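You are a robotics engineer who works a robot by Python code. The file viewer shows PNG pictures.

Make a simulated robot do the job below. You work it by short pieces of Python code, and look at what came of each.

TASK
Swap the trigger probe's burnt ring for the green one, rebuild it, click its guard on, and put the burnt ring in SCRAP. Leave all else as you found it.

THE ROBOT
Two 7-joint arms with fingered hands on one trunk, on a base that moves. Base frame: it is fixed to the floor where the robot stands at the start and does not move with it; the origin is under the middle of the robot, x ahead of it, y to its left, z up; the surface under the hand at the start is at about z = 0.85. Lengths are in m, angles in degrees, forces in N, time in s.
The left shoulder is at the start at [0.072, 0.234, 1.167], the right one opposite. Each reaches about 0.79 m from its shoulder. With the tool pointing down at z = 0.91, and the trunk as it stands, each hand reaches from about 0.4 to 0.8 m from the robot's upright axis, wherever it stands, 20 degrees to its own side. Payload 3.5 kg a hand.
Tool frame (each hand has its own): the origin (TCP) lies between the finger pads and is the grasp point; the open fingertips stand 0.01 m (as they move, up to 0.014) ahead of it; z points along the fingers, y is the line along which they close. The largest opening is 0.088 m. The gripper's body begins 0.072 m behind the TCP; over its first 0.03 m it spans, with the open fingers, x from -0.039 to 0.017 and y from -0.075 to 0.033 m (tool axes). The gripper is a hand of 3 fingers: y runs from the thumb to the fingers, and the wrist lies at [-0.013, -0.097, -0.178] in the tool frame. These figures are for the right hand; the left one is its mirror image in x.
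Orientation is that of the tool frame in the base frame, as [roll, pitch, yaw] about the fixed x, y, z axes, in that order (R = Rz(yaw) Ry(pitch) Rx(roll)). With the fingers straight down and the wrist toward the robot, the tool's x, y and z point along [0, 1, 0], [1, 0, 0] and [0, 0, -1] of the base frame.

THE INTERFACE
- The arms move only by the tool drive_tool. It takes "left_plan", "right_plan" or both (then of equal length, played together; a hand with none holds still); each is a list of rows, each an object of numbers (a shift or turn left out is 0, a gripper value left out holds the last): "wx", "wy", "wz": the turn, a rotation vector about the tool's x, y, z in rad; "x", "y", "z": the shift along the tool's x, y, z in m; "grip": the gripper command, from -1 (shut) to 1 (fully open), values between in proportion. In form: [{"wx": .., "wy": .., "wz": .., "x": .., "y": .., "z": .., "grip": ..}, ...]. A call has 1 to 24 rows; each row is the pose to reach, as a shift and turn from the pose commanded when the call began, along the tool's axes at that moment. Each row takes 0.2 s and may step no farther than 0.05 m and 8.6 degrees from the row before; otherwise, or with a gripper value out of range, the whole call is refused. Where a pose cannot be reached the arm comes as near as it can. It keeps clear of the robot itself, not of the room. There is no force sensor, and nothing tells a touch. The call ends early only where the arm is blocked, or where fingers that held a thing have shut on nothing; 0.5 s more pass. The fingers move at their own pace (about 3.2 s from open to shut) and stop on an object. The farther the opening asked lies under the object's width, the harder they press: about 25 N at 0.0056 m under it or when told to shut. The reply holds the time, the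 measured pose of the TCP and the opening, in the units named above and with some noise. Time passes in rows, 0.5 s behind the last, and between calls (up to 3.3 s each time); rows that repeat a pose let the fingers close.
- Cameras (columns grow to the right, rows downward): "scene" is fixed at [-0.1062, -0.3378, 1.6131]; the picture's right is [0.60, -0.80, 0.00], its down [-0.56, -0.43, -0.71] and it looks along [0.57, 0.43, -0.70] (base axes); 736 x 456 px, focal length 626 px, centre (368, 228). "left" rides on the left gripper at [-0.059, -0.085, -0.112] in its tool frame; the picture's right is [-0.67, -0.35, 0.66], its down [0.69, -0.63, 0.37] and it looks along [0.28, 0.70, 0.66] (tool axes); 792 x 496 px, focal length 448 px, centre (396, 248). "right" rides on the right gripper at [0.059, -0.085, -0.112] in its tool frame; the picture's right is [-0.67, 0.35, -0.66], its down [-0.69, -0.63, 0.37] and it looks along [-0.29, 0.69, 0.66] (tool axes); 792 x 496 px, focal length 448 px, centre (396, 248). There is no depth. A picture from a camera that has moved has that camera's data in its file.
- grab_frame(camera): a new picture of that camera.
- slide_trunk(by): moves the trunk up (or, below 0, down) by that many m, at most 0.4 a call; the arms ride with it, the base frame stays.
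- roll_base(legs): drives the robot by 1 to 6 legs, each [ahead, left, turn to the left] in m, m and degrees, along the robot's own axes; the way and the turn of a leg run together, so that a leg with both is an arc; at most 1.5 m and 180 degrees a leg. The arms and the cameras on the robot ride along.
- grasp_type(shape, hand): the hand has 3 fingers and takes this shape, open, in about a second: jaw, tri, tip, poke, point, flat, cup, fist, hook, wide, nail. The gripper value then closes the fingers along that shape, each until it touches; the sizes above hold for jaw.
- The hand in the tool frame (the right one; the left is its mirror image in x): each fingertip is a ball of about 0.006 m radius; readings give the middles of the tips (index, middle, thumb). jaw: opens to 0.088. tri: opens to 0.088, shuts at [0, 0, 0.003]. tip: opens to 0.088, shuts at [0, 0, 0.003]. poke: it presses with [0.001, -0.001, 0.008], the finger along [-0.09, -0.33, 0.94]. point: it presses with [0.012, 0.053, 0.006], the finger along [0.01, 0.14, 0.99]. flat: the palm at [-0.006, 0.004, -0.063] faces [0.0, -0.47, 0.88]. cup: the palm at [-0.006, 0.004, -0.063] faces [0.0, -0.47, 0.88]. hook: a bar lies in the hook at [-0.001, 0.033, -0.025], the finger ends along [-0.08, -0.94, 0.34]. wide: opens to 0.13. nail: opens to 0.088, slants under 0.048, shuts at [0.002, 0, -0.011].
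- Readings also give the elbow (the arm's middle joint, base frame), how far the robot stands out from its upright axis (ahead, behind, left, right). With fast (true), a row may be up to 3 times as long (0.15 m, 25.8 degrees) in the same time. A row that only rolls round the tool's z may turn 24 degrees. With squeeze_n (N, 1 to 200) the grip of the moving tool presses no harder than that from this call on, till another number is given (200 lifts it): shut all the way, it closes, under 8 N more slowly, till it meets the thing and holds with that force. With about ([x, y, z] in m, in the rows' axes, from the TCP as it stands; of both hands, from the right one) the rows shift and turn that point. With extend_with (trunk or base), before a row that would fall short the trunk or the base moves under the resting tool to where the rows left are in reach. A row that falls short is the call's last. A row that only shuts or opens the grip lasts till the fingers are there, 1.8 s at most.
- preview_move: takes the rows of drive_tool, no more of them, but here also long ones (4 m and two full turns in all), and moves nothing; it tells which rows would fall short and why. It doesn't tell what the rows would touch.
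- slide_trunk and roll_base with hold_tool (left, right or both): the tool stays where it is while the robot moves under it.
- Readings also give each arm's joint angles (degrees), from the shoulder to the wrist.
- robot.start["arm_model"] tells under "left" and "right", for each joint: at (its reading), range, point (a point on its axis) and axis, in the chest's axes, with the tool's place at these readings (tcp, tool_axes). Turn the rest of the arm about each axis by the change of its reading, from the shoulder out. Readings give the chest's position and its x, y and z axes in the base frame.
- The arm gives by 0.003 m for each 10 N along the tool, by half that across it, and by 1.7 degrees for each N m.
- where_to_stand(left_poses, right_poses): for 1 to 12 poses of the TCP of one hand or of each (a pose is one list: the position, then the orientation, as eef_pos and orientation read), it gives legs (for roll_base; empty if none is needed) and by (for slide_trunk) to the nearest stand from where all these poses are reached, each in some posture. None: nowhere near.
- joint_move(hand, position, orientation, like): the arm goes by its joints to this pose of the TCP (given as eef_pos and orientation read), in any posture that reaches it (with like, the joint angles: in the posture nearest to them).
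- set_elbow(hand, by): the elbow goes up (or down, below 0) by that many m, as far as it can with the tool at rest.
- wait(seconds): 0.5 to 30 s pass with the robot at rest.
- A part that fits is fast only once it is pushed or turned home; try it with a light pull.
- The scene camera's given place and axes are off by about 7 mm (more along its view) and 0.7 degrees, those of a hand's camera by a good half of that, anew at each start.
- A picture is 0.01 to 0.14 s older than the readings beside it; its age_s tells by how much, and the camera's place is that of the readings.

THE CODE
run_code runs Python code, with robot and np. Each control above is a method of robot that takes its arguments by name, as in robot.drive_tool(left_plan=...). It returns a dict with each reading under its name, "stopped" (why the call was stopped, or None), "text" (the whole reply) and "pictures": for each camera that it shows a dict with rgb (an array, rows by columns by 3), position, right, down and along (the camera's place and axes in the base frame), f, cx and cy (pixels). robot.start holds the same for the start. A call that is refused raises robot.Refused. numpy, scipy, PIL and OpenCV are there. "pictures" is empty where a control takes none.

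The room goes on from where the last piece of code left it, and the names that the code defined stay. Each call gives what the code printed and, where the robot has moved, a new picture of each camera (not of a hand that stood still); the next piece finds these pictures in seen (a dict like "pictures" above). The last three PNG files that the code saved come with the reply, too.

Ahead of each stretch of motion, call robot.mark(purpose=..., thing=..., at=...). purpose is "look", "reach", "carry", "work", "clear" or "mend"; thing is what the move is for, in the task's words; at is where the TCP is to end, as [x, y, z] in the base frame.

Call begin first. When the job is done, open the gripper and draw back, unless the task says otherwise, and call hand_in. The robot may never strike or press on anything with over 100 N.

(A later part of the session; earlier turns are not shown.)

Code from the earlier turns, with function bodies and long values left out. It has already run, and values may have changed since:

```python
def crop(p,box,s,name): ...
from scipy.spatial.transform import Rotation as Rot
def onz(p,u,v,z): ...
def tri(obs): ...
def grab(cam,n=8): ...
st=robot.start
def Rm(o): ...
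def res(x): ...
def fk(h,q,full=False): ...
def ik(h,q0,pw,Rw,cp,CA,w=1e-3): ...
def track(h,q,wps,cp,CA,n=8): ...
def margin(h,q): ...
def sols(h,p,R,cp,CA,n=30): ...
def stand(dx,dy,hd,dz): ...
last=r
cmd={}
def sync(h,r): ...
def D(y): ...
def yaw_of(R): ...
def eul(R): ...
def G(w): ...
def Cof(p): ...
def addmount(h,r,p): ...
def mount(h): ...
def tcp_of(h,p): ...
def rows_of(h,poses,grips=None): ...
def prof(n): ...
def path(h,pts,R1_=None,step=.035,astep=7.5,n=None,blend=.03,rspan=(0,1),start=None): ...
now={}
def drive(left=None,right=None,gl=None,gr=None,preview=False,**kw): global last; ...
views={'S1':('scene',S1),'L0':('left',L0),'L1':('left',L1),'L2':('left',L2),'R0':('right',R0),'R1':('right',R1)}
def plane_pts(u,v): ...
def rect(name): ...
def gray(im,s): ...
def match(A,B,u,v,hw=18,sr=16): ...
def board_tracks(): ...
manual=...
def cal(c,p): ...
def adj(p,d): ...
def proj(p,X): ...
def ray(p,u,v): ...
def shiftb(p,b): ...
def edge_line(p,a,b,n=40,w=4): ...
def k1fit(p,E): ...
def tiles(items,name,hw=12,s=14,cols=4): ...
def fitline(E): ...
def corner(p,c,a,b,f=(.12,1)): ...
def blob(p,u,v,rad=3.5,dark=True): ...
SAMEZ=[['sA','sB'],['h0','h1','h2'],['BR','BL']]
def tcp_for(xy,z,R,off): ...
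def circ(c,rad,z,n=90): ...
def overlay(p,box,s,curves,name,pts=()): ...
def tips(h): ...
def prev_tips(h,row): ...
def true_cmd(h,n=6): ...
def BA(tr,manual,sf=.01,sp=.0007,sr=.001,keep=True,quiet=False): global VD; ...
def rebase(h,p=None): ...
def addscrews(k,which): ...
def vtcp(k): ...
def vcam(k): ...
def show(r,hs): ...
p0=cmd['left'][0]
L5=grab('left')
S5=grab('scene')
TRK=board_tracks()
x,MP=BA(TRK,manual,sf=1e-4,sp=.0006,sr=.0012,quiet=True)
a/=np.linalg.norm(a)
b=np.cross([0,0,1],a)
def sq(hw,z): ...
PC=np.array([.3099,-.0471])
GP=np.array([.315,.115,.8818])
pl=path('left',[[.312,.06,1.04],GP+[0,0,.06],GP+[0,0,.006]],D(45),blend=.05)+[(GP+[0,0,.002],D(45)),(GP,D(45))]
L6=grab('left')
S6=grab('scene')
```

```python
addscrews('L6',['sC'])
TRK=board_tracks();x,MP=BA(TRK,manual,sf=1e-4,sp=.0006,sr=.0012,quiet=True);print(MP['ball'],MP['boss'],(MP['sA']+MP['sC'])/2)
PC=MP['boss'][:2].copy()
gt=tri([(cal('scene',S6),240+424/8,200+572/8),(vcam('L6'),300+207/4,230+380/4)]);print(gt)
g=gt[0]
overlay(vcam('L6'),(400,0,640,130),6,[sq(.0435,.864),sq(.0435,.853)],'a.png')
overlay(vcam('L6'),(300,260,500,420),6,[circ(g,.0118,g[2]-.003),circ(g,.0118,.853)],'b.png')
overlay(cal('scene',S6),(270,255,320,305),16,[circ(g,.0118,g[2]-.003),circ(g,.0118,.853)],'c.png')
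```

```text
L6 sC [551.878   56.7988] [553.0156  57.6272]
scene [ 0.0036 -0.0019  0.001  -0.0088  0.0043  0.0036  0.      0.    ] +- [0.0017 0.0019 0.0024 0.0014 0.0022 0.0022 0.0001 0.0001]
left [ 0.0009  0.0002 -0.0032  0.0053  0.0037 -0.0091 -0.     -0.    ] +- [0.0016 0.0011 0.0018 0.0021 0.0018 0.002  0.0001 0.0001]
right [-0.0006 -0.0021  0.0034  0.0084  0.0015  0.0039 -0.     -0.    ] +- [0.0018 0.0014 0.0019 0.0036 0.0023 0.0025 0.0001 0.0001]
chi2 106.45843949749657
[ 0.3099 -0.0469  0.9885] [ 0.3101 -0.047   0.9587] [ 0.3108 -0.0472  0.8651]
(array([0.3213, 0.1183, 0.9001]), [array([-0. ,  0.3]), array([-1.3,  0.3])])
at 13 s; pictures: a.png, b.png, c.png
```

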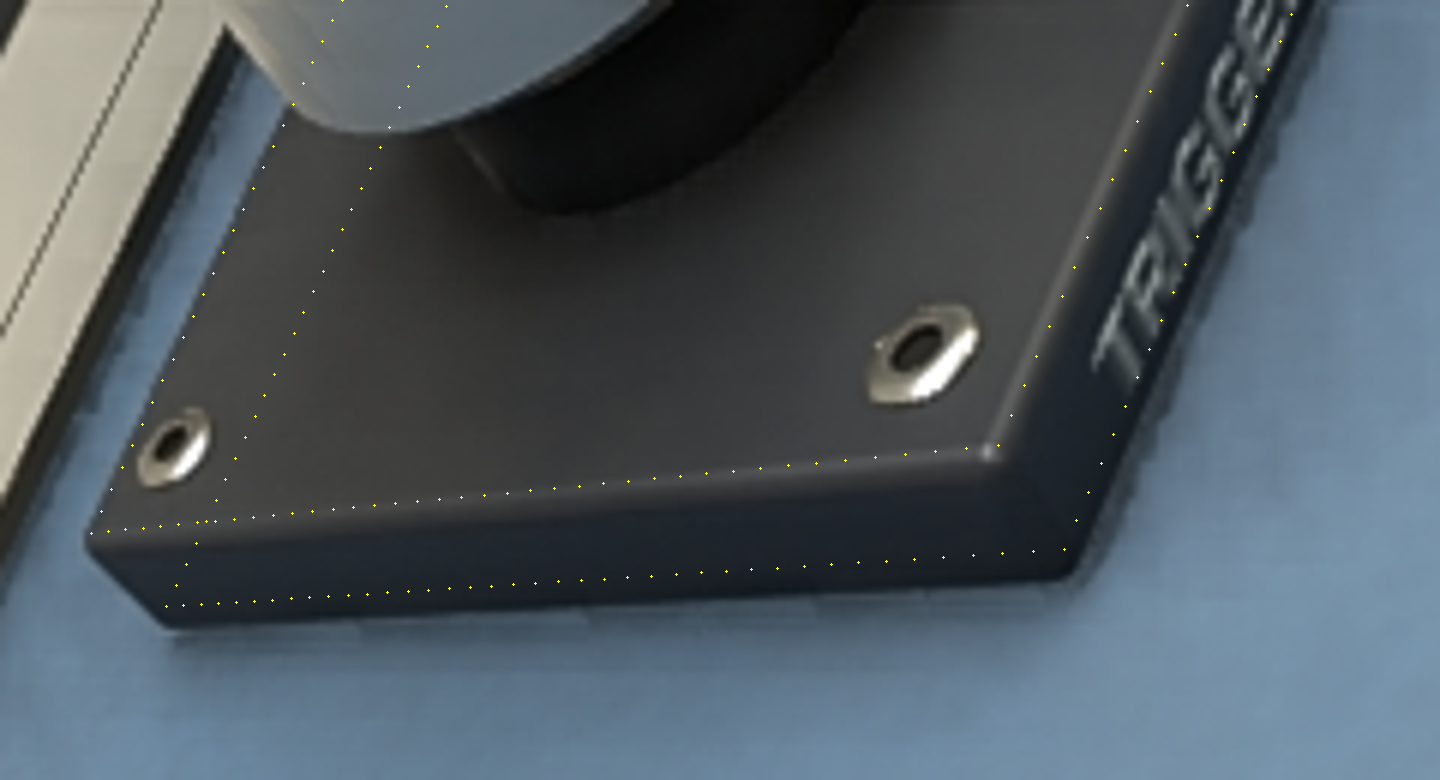

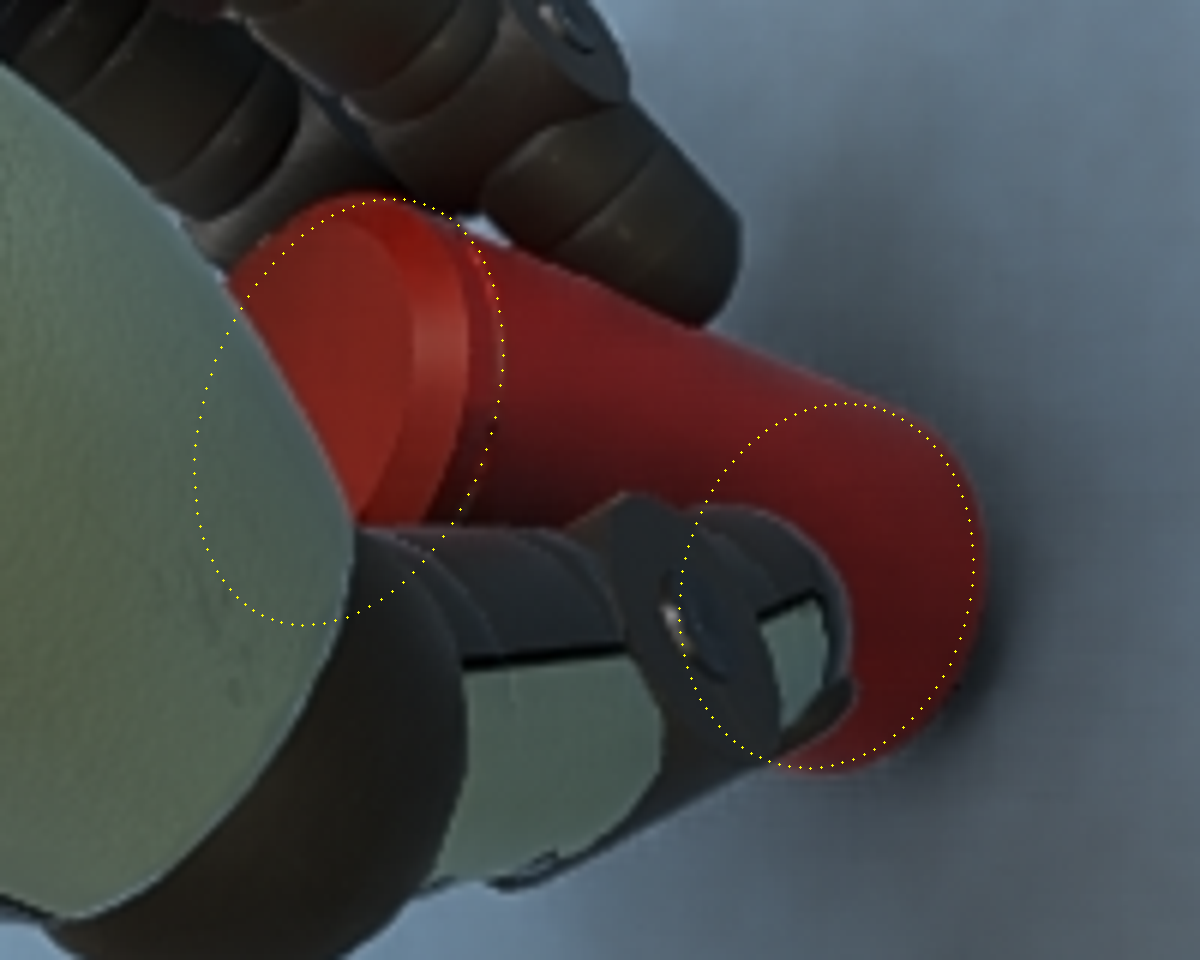

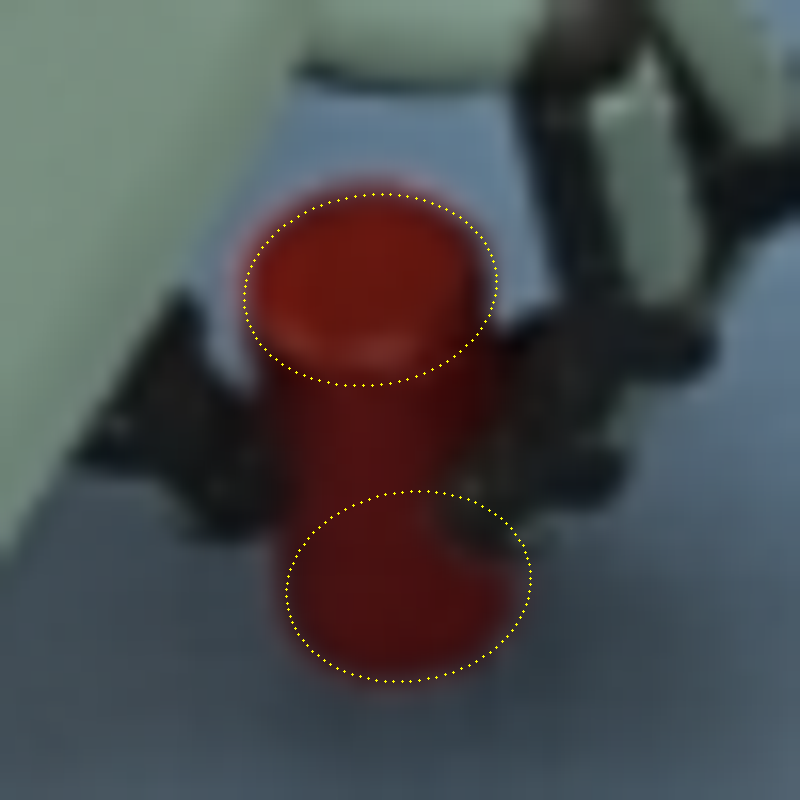

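```python
ZT=.850
GP=GP+[0,0,-.0035]
robot.mark(purpose='carry',thing='guard',at=list(GP))
r=drive(left=[(GP,D(45))]*3,gl=[None,None,G(.05)])
L7=grab('left');views['L7']=('left',L7);S7=grab('scene')
crop(L7,(300,230,600,450),4,'a.png')
```

```text
t 15.2 stopped: None
  left [0.3144 0.1139 0.8786] [179.9, -0.1, 45.0] w 0.0485 err mm [-0.6 -1.1  0.3] deg [ 0.   -0.14 -0.  ] 
    q [42.3, 48.1, -37.8, 118.1, 84.3, -80.9, 23.9] tips [[-0.0064, 0.0303, 0.0035], [0.0094, 0.0311, 0.0037], [0.0012, -0.0318, 0.0022]] [260.0, -80.0]
at 15 s; pictures: scene, left, a.png
```

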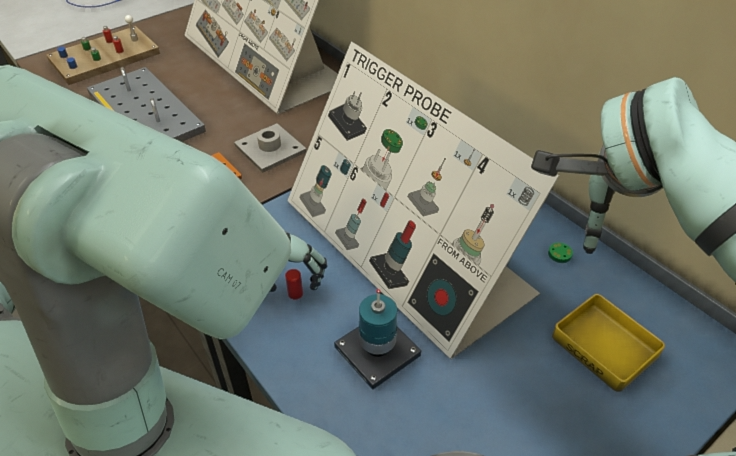

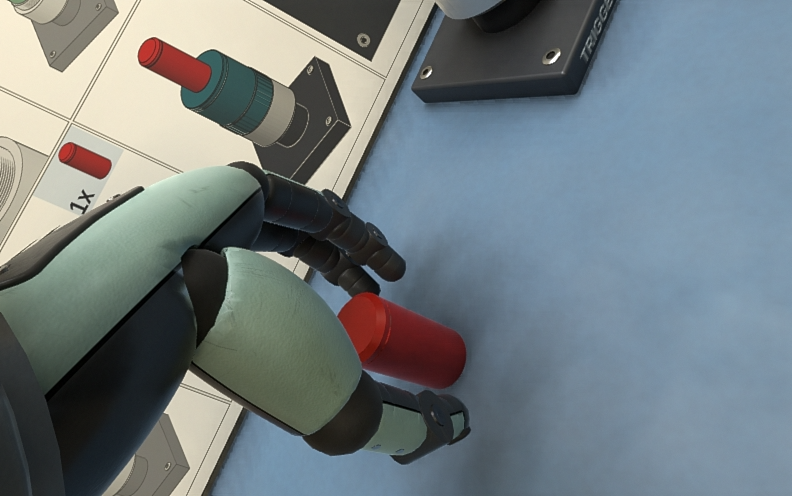

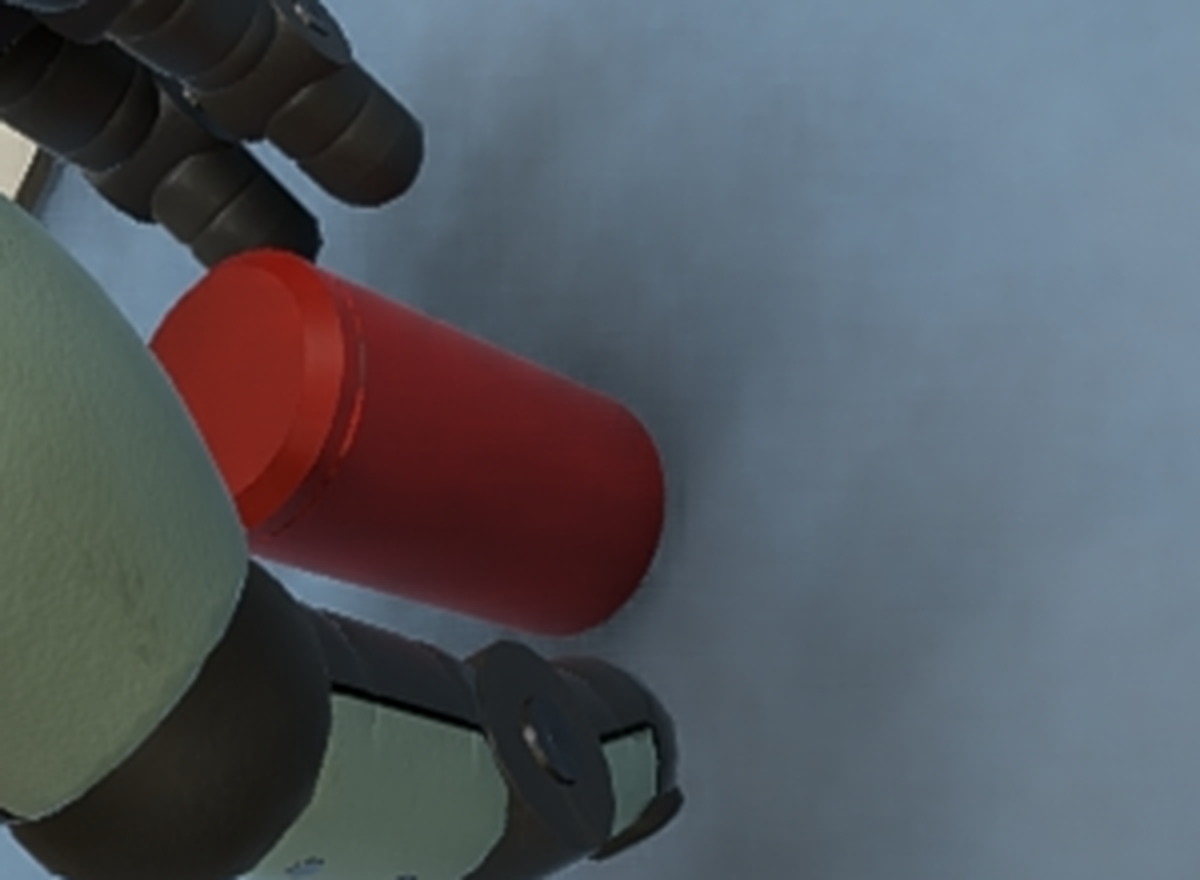

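```python
LW=np.array([.33,.11,.965])
robot.mark(purpose='clear',thing='guard',at=list(LW))
pl=path('left',[GP+[0,0,.05],LW],D(25),step=.025,rspan=(.3,1))
r=drive(left=pl)
L8=grab('left');views['L8']=('left',L8)
cp=np.array(r['chest position']);CA=np.array(r['chest axes'])
q1,e,_=ik('right',[70,55,-62,130,75,-80,70],[*PC,.941],D(150),cp,CA)
for ys in [range(150,271,20),range(130,79,-10)]:
    oo=track('right',q1,[[*PC,.941,y] for y in ys],cp,CA,n=3)
    for y,(q,e,pts) in zip(ys,oo):print('  ',y,np.round(q),round(e,4),round(margin('right',q)),pts[3],pts[5])
q0=np.array(r['right_joint angles'])
for tgt,y in [([*PC,1.04],115),([.32,-.08,1.05],120)]:
    q2,e,pts=ik('right',[90,50,-70,130,95,-105,120],tgt,D(y),cp,CA);print(np.round(q2),e,pts[3])
    for t in np.linspace(0,1,9):
        p,R,pts,_=fk('right',q0+(q2-q0)*t);print('  ',cp+p@CA,cp+pts[5]@CA)
```

```text
t 16.7 stopped: None
  left [0.3294 0.1089 0.9668] [-179.9, -0.3, 25.0] w 0.0486 err mm [-0.6 -1.1  1.8] deg [ 0.22 -0.23  0.  ] 
    q [57.1, 49.6, -35.9, 111.1, 112.0, -90.4, 8.3] tips [[-0.0064, 0.0303, 0.0035], [0.0094, 0.0311, 0.0037], [0.0012, -0.0318, 0.0022]] [80.0, -110.0]
   150 [ 69.  54. -62. 133.  76. -82.  73.] 0.0 11 [ 0.32   -0.4201  1.0999] [ 0.2726 -0.1373  1.1187]
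   170 [ 68.  56. -60. 127.  87. -70.  40.] 0.0 17 [ 0.3154 -0.4313  1.1007] [ 0.3057 -0.1447  1.1187]
   190 [ 68.  55. -59. 120. 105. -68.   9.] 0.0 24 [ 0.3174 -0.4261  1.0996] [ 0.3393 -0.1402  1.1187]
   210 [ 69.  51. -57. 112. 122. -78. -15.] 0.0 32 [ 0.3229 -0.4068  1.0907] [ 0.3694 -0.1246  1.1188]
   230 [ 69.  45. -55. 104. 135. -94. -29.] 0.0 29 [ 0.3287 -0.3771  1.0798] [ 0.3924 -0.0996  1.1188]
   250 [  73.   40.  -57.   96.  147. -109.  -40.] 0.0 17 [ 0.3355 -0.3448  1.0837] [ 0.4054 -0.0683  1.1188]
   270 [  81.   37.  -65.   90.  157. -118.  -54.] 0.0 7 [ 0.3437 -0.3146  1.1116] [ 0.4069 -0.0344  1.1188]
   130 [  74.   50.  -67.  135.   75. -100.  105.] 0.0 9 [ 0.3308 -0.3927  1.1064] [ 0.244  -0.1191  1.1187]
   120 [  78.   48.  -71.  135.   78. -108.  122.] 0.0 9 [ 0.3377 -0.3739  1.1191] [ 0.2325 -0.1065  1.1187]
   110 [  85.   46.  -78.  134.   83. -114.  139.] 0.0 10 [ 0.3445 -0.3515  1.1443] [ 0.2234 -0.0922  1.1187]
   100 [  95.   43.  -87.  132.   89. -114.  154.] 0.0 12 [ 0.3473 -0.3235  1.186 ] [ 0.2169 -0.0764  1.1187]
   90 [ 108.   39.  -98.  130.   94. -107.  167.] 0.0 5 [ 0.3386 -0.287   1.2422] [ 0.2132 -0.0598  1.1187]
   80 [ 127.   31. -114.  126.   98.  -87.  172.] 0.0039 0 [ 0.299  -0.2301  1.3187] [ 0.2124 -0.0428  1.1187]
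[ 101.   53.  -72.  135.   99. -107.  129.] 2.674432105197427e-09 [ 0.3352 -0.3655  1.2336]
   [ 0.437  -0.2477  1.1416] [ 0.3468 -0.2851  1.3194]
   [ 0.3748 -0.1261  1.154 ] [ 0.3426 -0.2571  1.3054]
   [ 0.3138 -0.0428  1.2154] [ 0.3347 -0.2294  1.2921]
   [ 0.3013 -0.001   1.2848] [ 0.3234 -0.2026  1.2794]
   [0.3354 0.0198 1.3078] [ 0.309  -0.1771  1.267 ]
   [0.3731 0.0318 1.2654] [ 0.2917 -0.1537  1.2548]
   [0.3786 0.0291 1.1825] [ 0.2721 -0.1327  1.2426]
   [0.3507 0.0022 1.0981] [ 0.2505 -0.1145  1.2302]
   [ 0.3101 -0.047   1.04  ] [ 0.2276 -0.0995  1.2177]
[  94.   62.  -65.  138.   99. -103.  116.] 2.2563263328009946e-09 [ 0.3231 -0.4152  1.2209]
   [ 0.437  -0.2477  1.1416] [ 0.3468 -0.2851  1.3194]
   [ 0.3748 -0.1332  1.1537] [ 0.3409 -0.2624  1.3064]
   [ 0.3146 -0.0547  1.2143] [ 0.3325 -0.2404  1.294 ]
   [ 0.302  -0.0176  1.2859] [ 0.3219 -0.2194  1.282 ]
   [ 0.3382 -0.0041  1.3152] [ 0.3091 -0.1998  1.2705]
   [0.382  0.0002 1.2789] [ 0.2946 -0.1818  1.2593]
   [ 0.3939 -0.0067  1.198 ] [ 0.2784 -0.1656  1.2485]
   [ 0.3668 -0.0332  1.1118] [ 0.2609 -0.1514  1.238 ]
   [ 0.32 -0.08  1.05] [ 0.2424 -0.1395  1.2277]
at 17 s; pictures: scene, left
```

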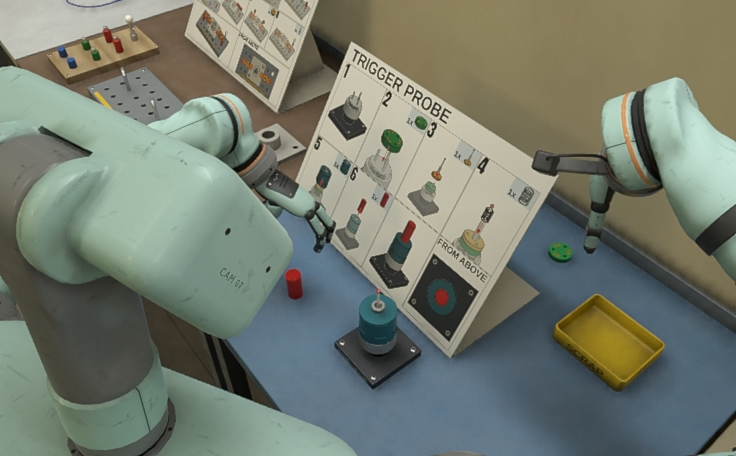

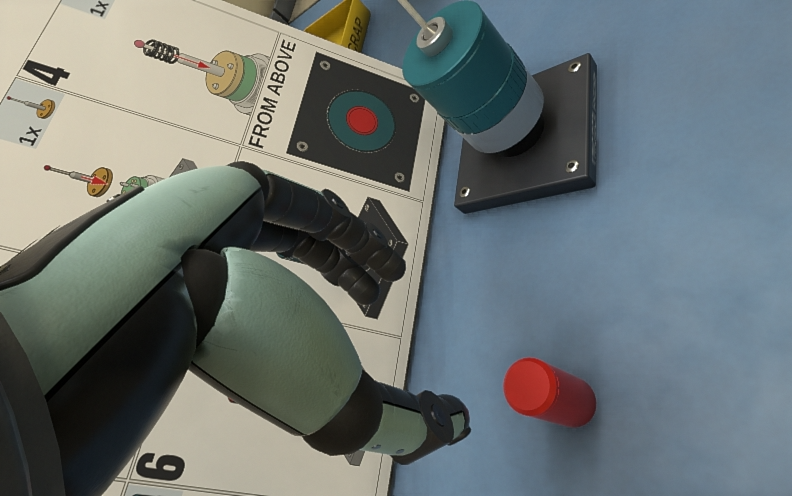

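```python
robot.mark(purpose='reach',thing='cap',at=[*PC,.941])
try:
    r=robot.joint_move(hand='right',position=[.32,-.08,1.05],orientation=[180,0,120],like=[float(a) for a in q2]);last=r
    cmd['right']=(np.array([.32,-.08,1.05]),D(120));show(r,['right'])
    R2=grab('right');views['R2']=('right',R2)
except robot.Refused as e:print('refused',e)
```

```text
t 22.1 stopped: None
  right [ 0.3218 -0.0798  1.0508] [-179.9, 0.1, 120.2] w 0.0881 err mm [1.8 0.2 0.8] deg [-0.14  0.04  0.2 ] 
    q [96.8, 62.7, -66.7, 138.5, 99.4, -101.1, 115.7] tips [[0.0048, 0.0487, 0.0022], [-0.0093, 0.0503, 0.0034], [-0.0003, -0.0499, 0.0012]] None
at 22 s; pictures: scene, right
```

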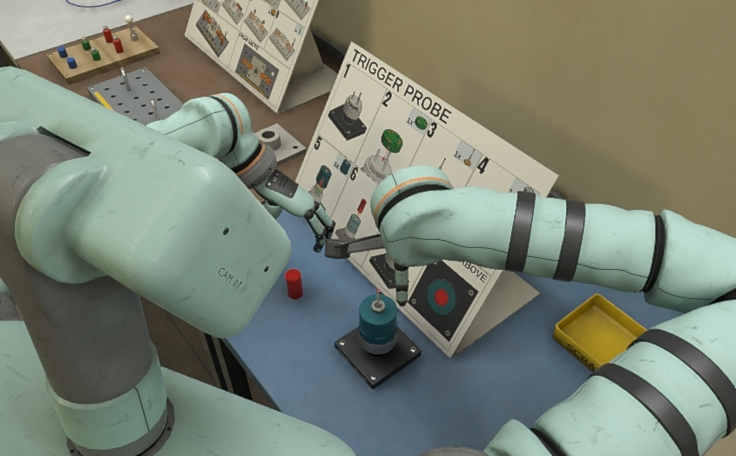

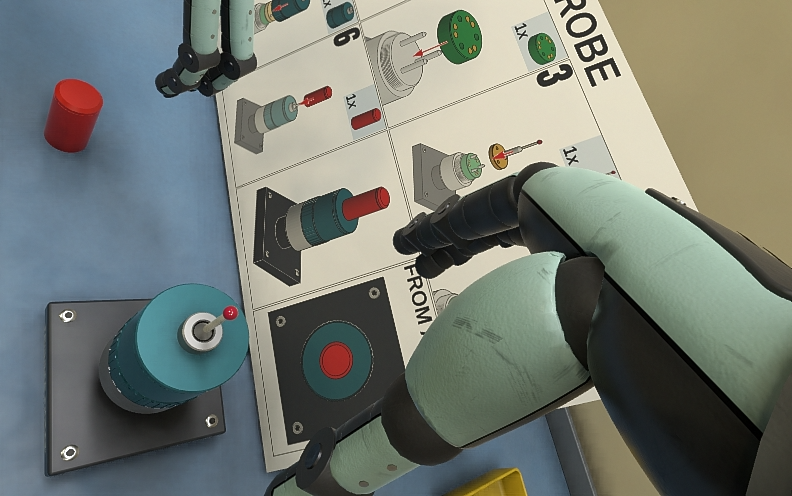

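```python
MP['sD']=MP['sA']+MP['sC']-MP['sB'];manual['sD']={};SAMEZ[0]=['sA','sB','sC','sD']
for n in('sA','sB','sC'):manual[n].pop('S1',None)
addscrews('L6',['sD']);addscrews('L7',['sC','sD']);addscrews('L8',['sB','sC','sD']);addscrews('R2',['sA','sB','sC'])
tiles([(R2,230,313),(R2,202,332)]+[(views[k][1],*manual[n][k]) for n in('sA','sB','sC','sD') for k in('L8','R2') if k in manual[n]],'a.png',hw=16,s=10)
TRK=board_tracks();x,MP=BA(TRK,manual,sf=1e-4,sp=.0006,sr=.0012);print(MP['ball'],MP['boss'],(MP['sA']+MP['sC']+MP['sB']+MP['sD'])/4)
print(proj(vcam('R2'),MP['ball']),proj(vcam('R2'),MP['boss']))
```

```text
L6 sD [428.2805  73.6121] [428.5026  73.7428]
L7 sC [550.8948  53.9316] [550.5672  54.9248]
L7 sD [425.5511  71.0813] [425.6039  71.7612]
L8 sB [572.9778  66.4388] [574.3396  65.875 ]
L8 sC [569.5983 164.9373] [571.0196 165.4208]
L8 sD [462.978  191.1174] [463.9267 191.6139]
R2 sA [216.8784 420.2826] [212.0953 421.5064]
R2 sB [ 76.2912 451.8939] [ 71.1648 451.9977]
R2 sC [ 73.9467 315.0371] [ 68.8613 315.2038]
scene [ 0.0048 -0.0013 -0.0008 -0.0087  0.0032  0.004   0.      0.    ] +- [0.0014 0.0019 0.0021 0.0013 0.0017 0.0016 0.0001 0.0001]
left [ 0.0015  0.0002 -0.0025  0.004   0.0033 -0.0087 -0.     -0.    ] +- [0.0016 0.001  0.0017 0.0016 0.0015 0.0014 0.0001 0.0001]
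right [ 0.0008 -0.0014  0.0043  0.0094 -0.0001  0.004  -0.      0.    ] +- [0.0016 0.0011 0.0017 0.0022 0.0016 0.0016 0.0001 0.0001]
S1 115 0.09 [ 0. -0.  0.] [-0.  0.  0.]
L0 39 0.04 [ 0.8  0.2 -0. ] [-0.01 -0.   -0.07]
L1 50 0.05 [-0.7 -0.3  0.7] [ 0.02 -0.03  0.03]
L2 10 0.11 [-0.7  0.2  0.3] [0.03 0.04 0.07]
R0 6 0.11 [-0.3  0.1 -0.7] [ 0.01 -0.03 -0.02]
R1 14 0.05 [-0.3  0.5  0.2] [-0.    0.02  0.03]
L3 14 0.06 [-0. -1. -0.] [ 0.08  0.03 -0.09]
L4 12 0.07 [ 0.6  0.4 -0.2] [-0.02 -0.04 -0.03]
L5 15 0.11 [-0.5  0.1  0.1] [-0.03  0.04  0.05]
L6 2 0.02 [ 0.2  0.2 -0.3] [-0.02  0.01  0.01]
L7 2 0.05 [-0.4  0.3 -0. ] [-0.01  0.   -0.  ]
L8 8 0.07 [ 0.4 -0.5 -0.4] [-0.03 -0.04  0.02]
R2 50 0.1 [ 0.8 -0.4  0.6] [ 0.01  0.01 -0.  ]
chi2 147.67886424889235
sA [ 0.3366 -0.0913  0.8636] [0.0007 0.0007 0.0025]
sB [ 0.2672 -0.0729  0.8636] [0.0006 0.0007 0.0025]
h0 [ 0.638  -0.1648  0.8587] [0.002  0.0012 0.0032]
h1 [ 0.6553 -0.178   0.8587] [0.0021 0.0012 0.0032]
h2 [ 0.6354 -0.1863  0.8587] [0.002  0.0012 0.0032]
foot [ 0.5469 -0.1874  0.8516] [0.0013 0.001  0.0028]
BR [ 0.3608 -0.1385  0.8536] [0.0008 0.0008 0.0025]
BL [0.4673 0.2671 0.8536] [0.0009 0.0011 0.0025]
TL [0.614  0.2302 1.1128] [0.0013 0.001  0.0025]
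sC [ 0.2856 -0.0035  0.8635] [0.0006 0.0006 0.0025]
ball [ 0.3102 -0.0472  0.9873] [0.0007 0.0006 0.0025]
boss [ 0.3103 -0.0472  0.9575] [0.0007 0.0006 0.0025]
sD [ 0.3551 -0.0218  0.8636] [0.0006 0.0007 0.0025]
[ 0.3102 -0.0472  0.9873] [ 0.3103 -0.0472  0.9575] [ 0.3111 -0.0473  0.8636]
[230.0595 312.7898] [202.9445 331.195 ]
at 22 s; pictures: a.png
```

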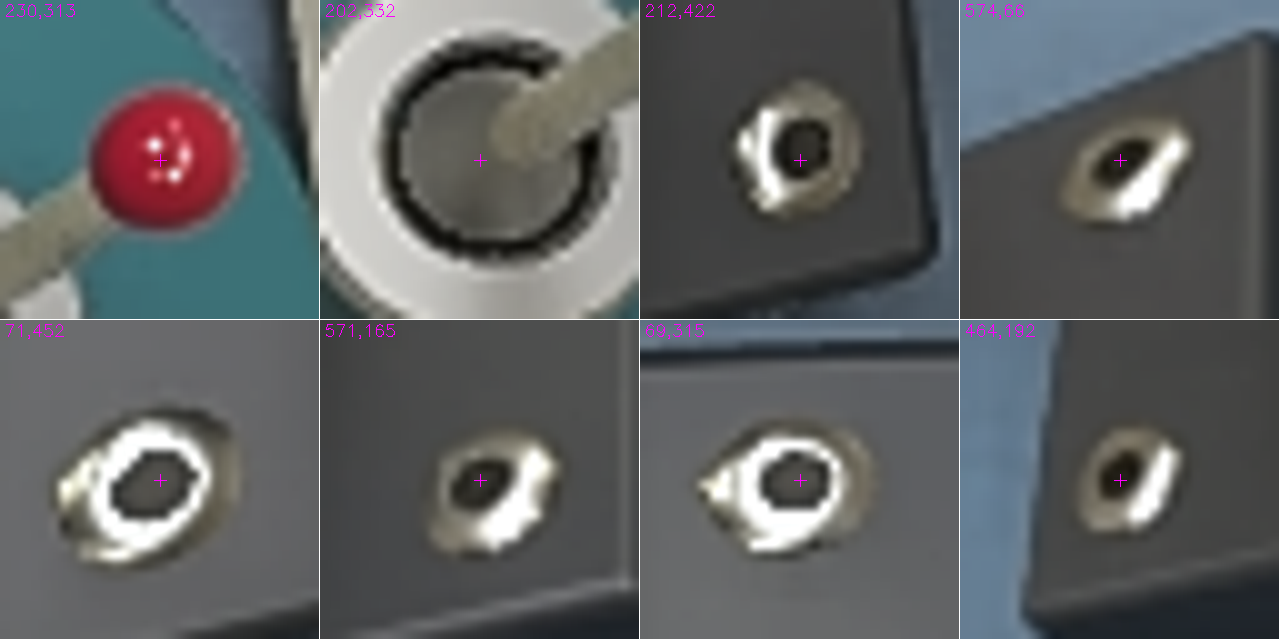

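```python
PC=np.array([.3108,-.0473]);manual['ball']['R2']=(230.6,312.9);manual['boss']['R2']=(203.1,331.3)
rebase('right',now['right'][0]);cmd['right']=(cmd['right'][0],D(120.1))
ZC=.939
robot.mark(purpose='reach',thing='cap',at=[*PC,ZC])
pl=path('right',[[*PC,1.01],[*PC,ZC]],D(105),step=.02,rspan=(0,.7))
_=drive(right=pl,preview=True)
if 'every row' in _['text']:
    r=drive(right=pl,gr=G(.068))
    R3=grab('right');views['R3']=('right',R3);L9=grab('left')
    crop(L9,(340,0,620,220),4,'a.png')
```

```text
every row is in reach
right fingertips at the last pose, as now bent (base frame): [[0.355, -0.03, 0.936], [0.36, -0.043, 0.935], [0.261, -0.06, 0.937]]
t 24.2 stopped: None
  right [ 0.3082 -0.0481  0.9381] [-179.7, 0.1, 104.9] w 0.0679 err mm [-2.6 -0.8 -0.9] deg [-0.17  0.26 -0.1 ] 
    q [92.5, 44.5, -85.2, 133.8, 85.4, -112.3, 148.4] tips [[0.005, 0.0399, 0.0036], [-0.0081, 0.0404, 0.0021], [0.0003, -0.0405, 0.0018]] [20.0, -180.0]
at 24 s; pictures: scene, right, a.png
```

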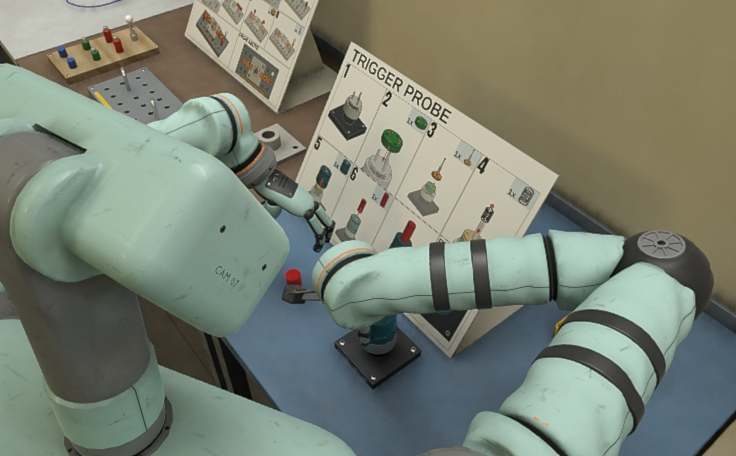

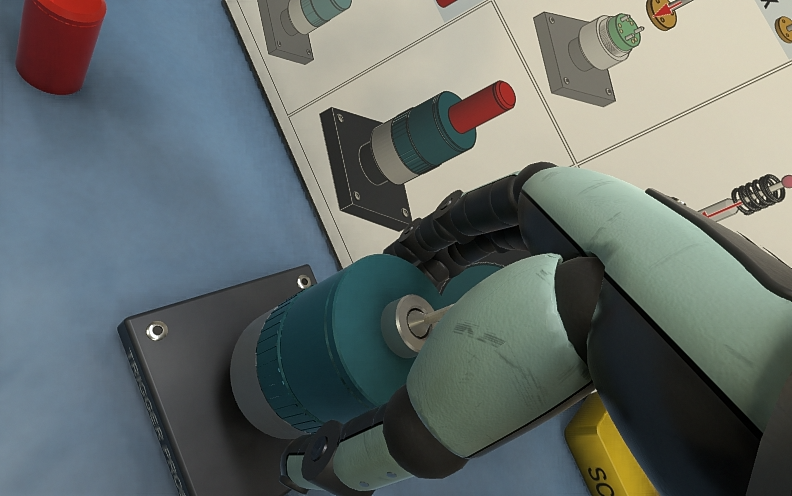

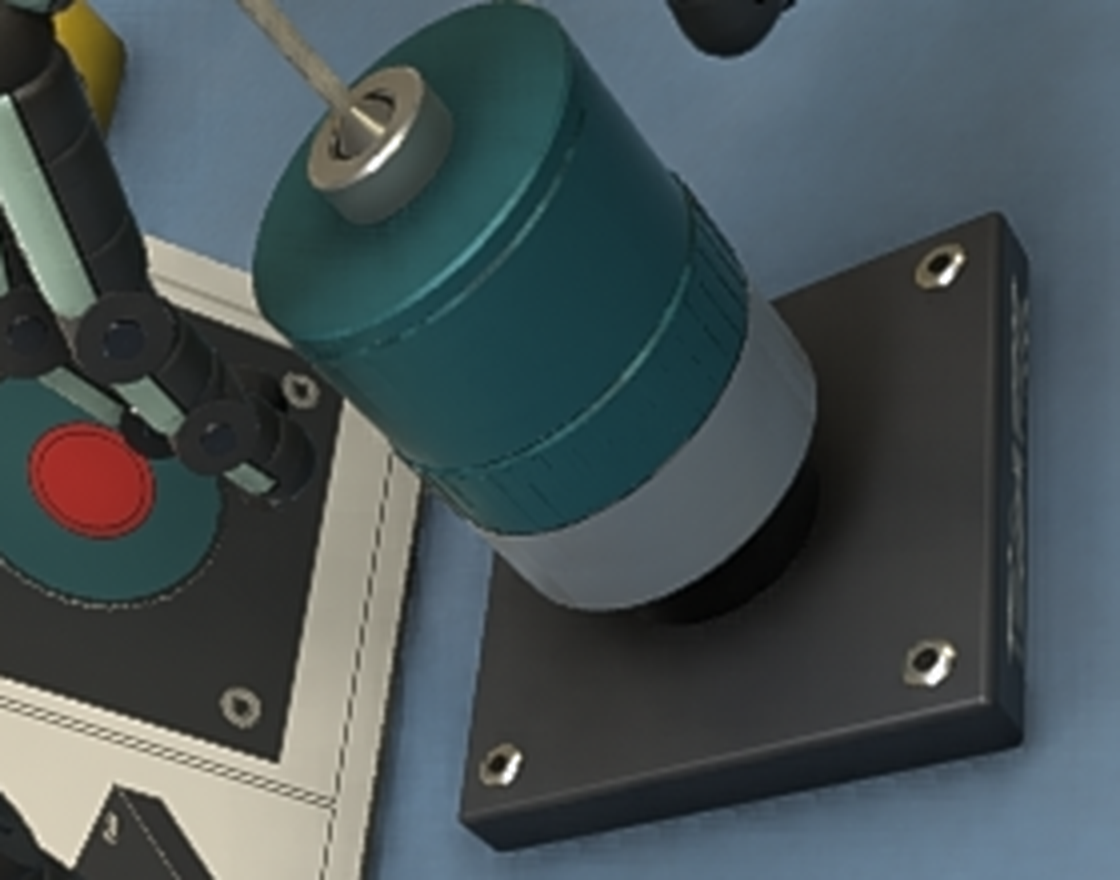

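```python
rebase('right',cmd['right'][0]-[.002,.0004,.0008])
PZ=np.r_[PC,ZC]
r=drive(right=[(PZ,D(105))]*2,gr=[G(.058),-1])
R4=grab('right');views['R4']=('right',R4);L10=grab('left')
crop(L10,(340,0,620,220),4,'a.png')
def roll(y0,y1,z0,z1,n,xy=None):
    xy=PC if xy is None else xy
    return [(np.r_[xy,z0+(z1-z0)*t],D(y0+(y1-y0)*t)) for t in prof(n)]
_=drive(right=roll(105,245,ZC,ZC+.001,13),preview=True)
```

```text
t 26.0 stopped: None
  right [ 0.3111 -0.0477  0.9403] [-179.7, 0.1, 105.0] w 0.0388 err mm [ 0.3 -0.4  1.3] deg [-0.17  0.26 -0.  ] 
    q [92.4, 44.8, -84.9, 133.6, 85.3, -112.0, 147.7] tips [[0.005, 0.0276, 0.0033], [-0.0098, 0.0266, 0.0026], [-0.0002, -0.0276, 0.0029]] [20.0, -180.0]
every row is in reach
right fingertips at the last pose, as now bent (base frame): [[0.284, -0.04, 0.937], [0.291, -0.027, 0.937], [0.336, -0.059, 0.937]]
at 26 s; pictures: scene, right, a.png
```

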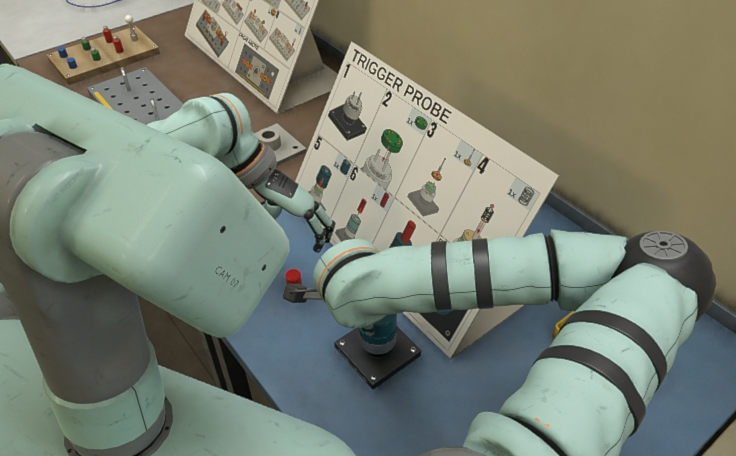

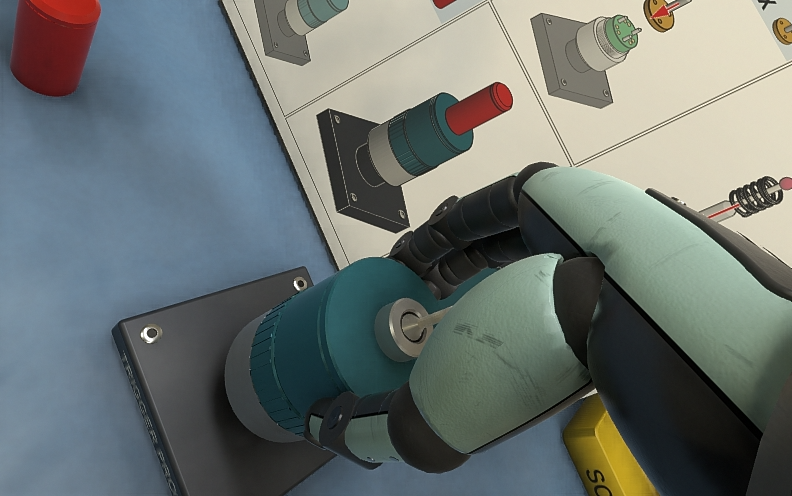

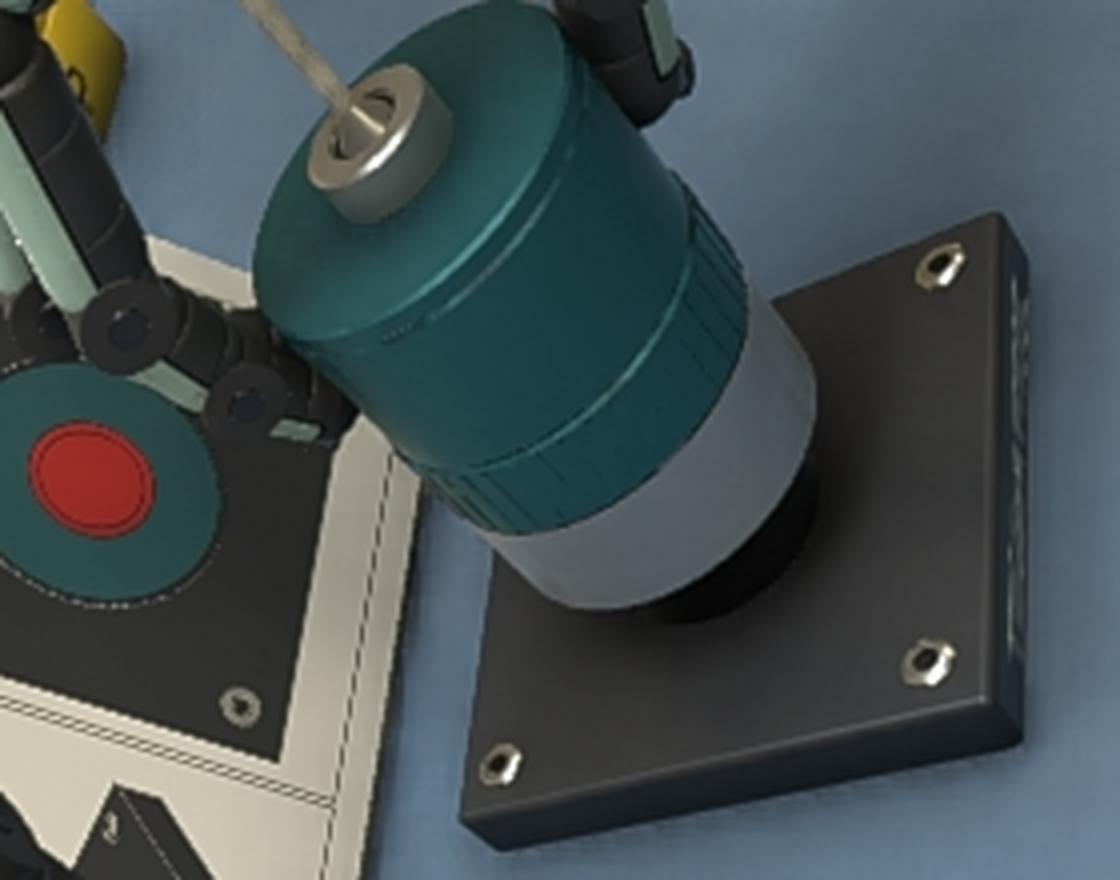

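```python
def plate_shift(p,ref=L10):
    A=gray(ref['rgb'],.8);B=gray(p['rgb'],.8);o=[]
    for u,v in[(572,166),(465,191)]:
        m=match(A,B,u,v,hw=10,sr=8);o.append(None if m is None else np.round([m[0]-u,m[1]-v,m[2]],2))
    return o
robot.mark(purpose='work',thing='cap',at=[*PC,ZC+.001])
r=drive(right=[(PZ,D(y)) for y in(109,117,125)])
ps=plate_shift(grab('left',2));print(ps)
if all(a is not None and abs(a[:2]).max()<1.5 for a in ps) and not r['stopped']:
    try:r=drive(right=roll(125,245,ZC,ZC+.001,12))
    except robot.Refused as e:
        print(e);r=drive(right=roll(125,245,ZC,ZC,12))
R5=grab('right');views['R5']=('right',R5);L11=grab('left');print(plate_shift(L11))
crop(L11,(340,0,620,220),4,'a.png')
```

```text
t 27.0 stopped: None
  right [ 0.3108 -0.0488  0.939 ] [-179.7, 0.0, 124.3] w 0.0385 err mm [ 0.  -1.5  0. ] deg [-0.17  0.25 -0.7 ] 
    q [85.6, 51.2, -79.6, 135.3, 74.2, -96.0, 117.5] tips [[0.0036, 0.0279, 0.0032], [-0.0098, 0.0254, 0.0031], [0.0034, -0.0288, 0.0032]] [40.0, -160.0]
[array([0.82, 2.01, 0.99]), array([0.31, 1.84, 0.97])]
[array([0.83, 2.01, 0.99]), array([0.31, 1.84, 0.97])]
at 27 s; pictures: scene, right, a.png
```

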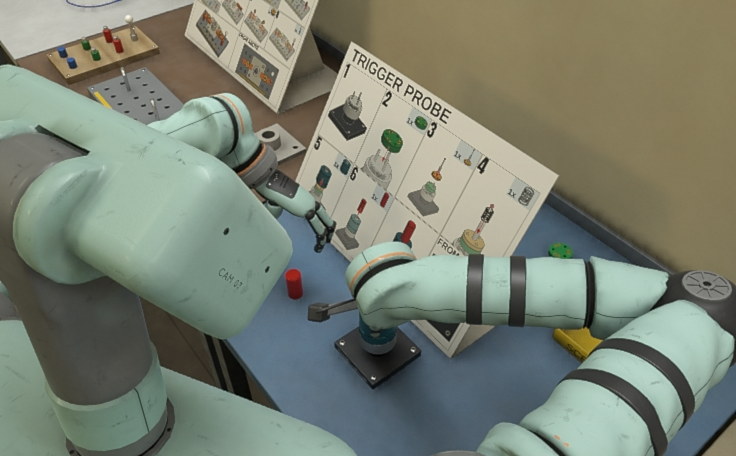

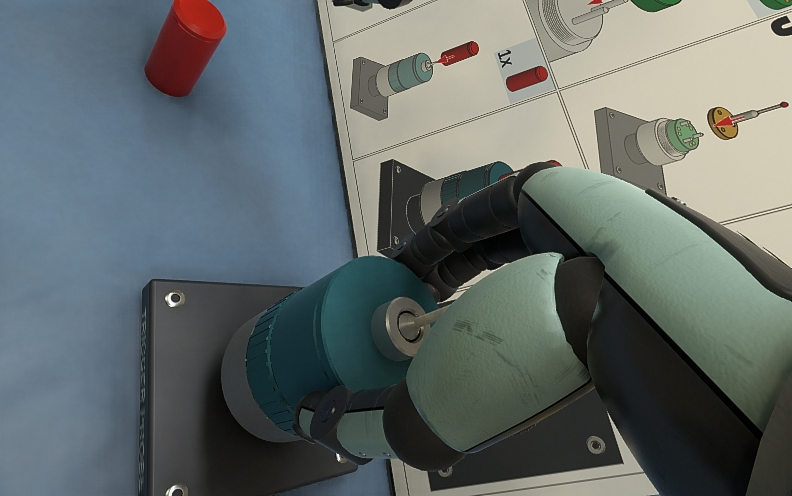

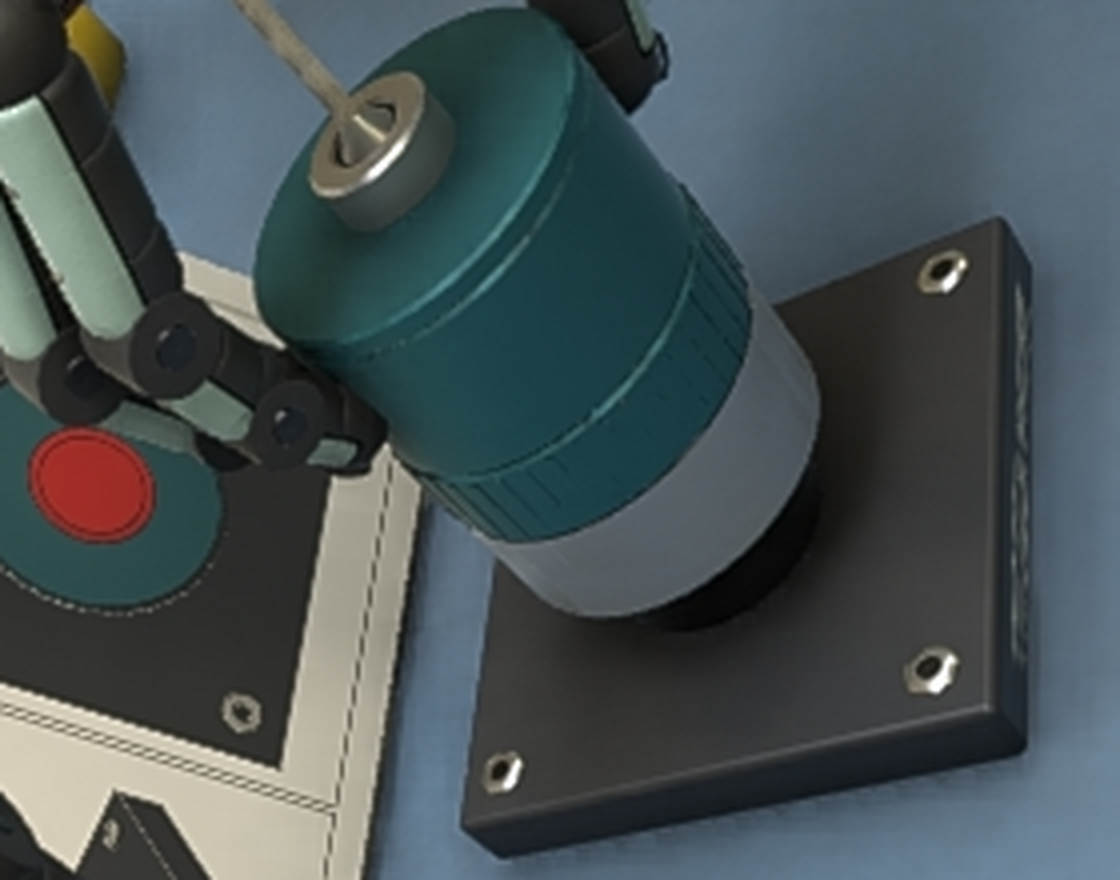

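```python
robot.mark(purpose='work',thing='cap',at=[*PC,ZC+.001])
try:r=drive(right=roll(125,245,ZC,ZC+.001,13))
except robot.Refused as e:
    print(e);r=drive(right=roll(125,245,ZC,ZC,13))
R6=grab('right');views['R6']=('right',R6);L12=grab('left');print(plate_shift(L12))
crop(L12,(340,0,620,220),4,'a.png')
```

```text
t 29.9 stopped: None
  right [ 0.3115 -0.0477  0.9409] [179.7, 0.1, -115.3] w 0.0374 err mm [ 0.7 -0.4  0.9] deg [ 0.22  0.23 -0.3 ] 
    q [81.8, 46.2, -70.6, 98.8, 147.1, -91.0, -49.2] tips [[0.0052, 0.027, 0.0025], [-0.0085, 0.0269, 0.0029], [-0.0006, -0.0275, 0.0028]] [160.0, -40.0]
[array([0.53, 0.85, 0.96]), array([0.18, 0.85, 0.99])]
at 30 s; pictures: scene, right, a.png
```

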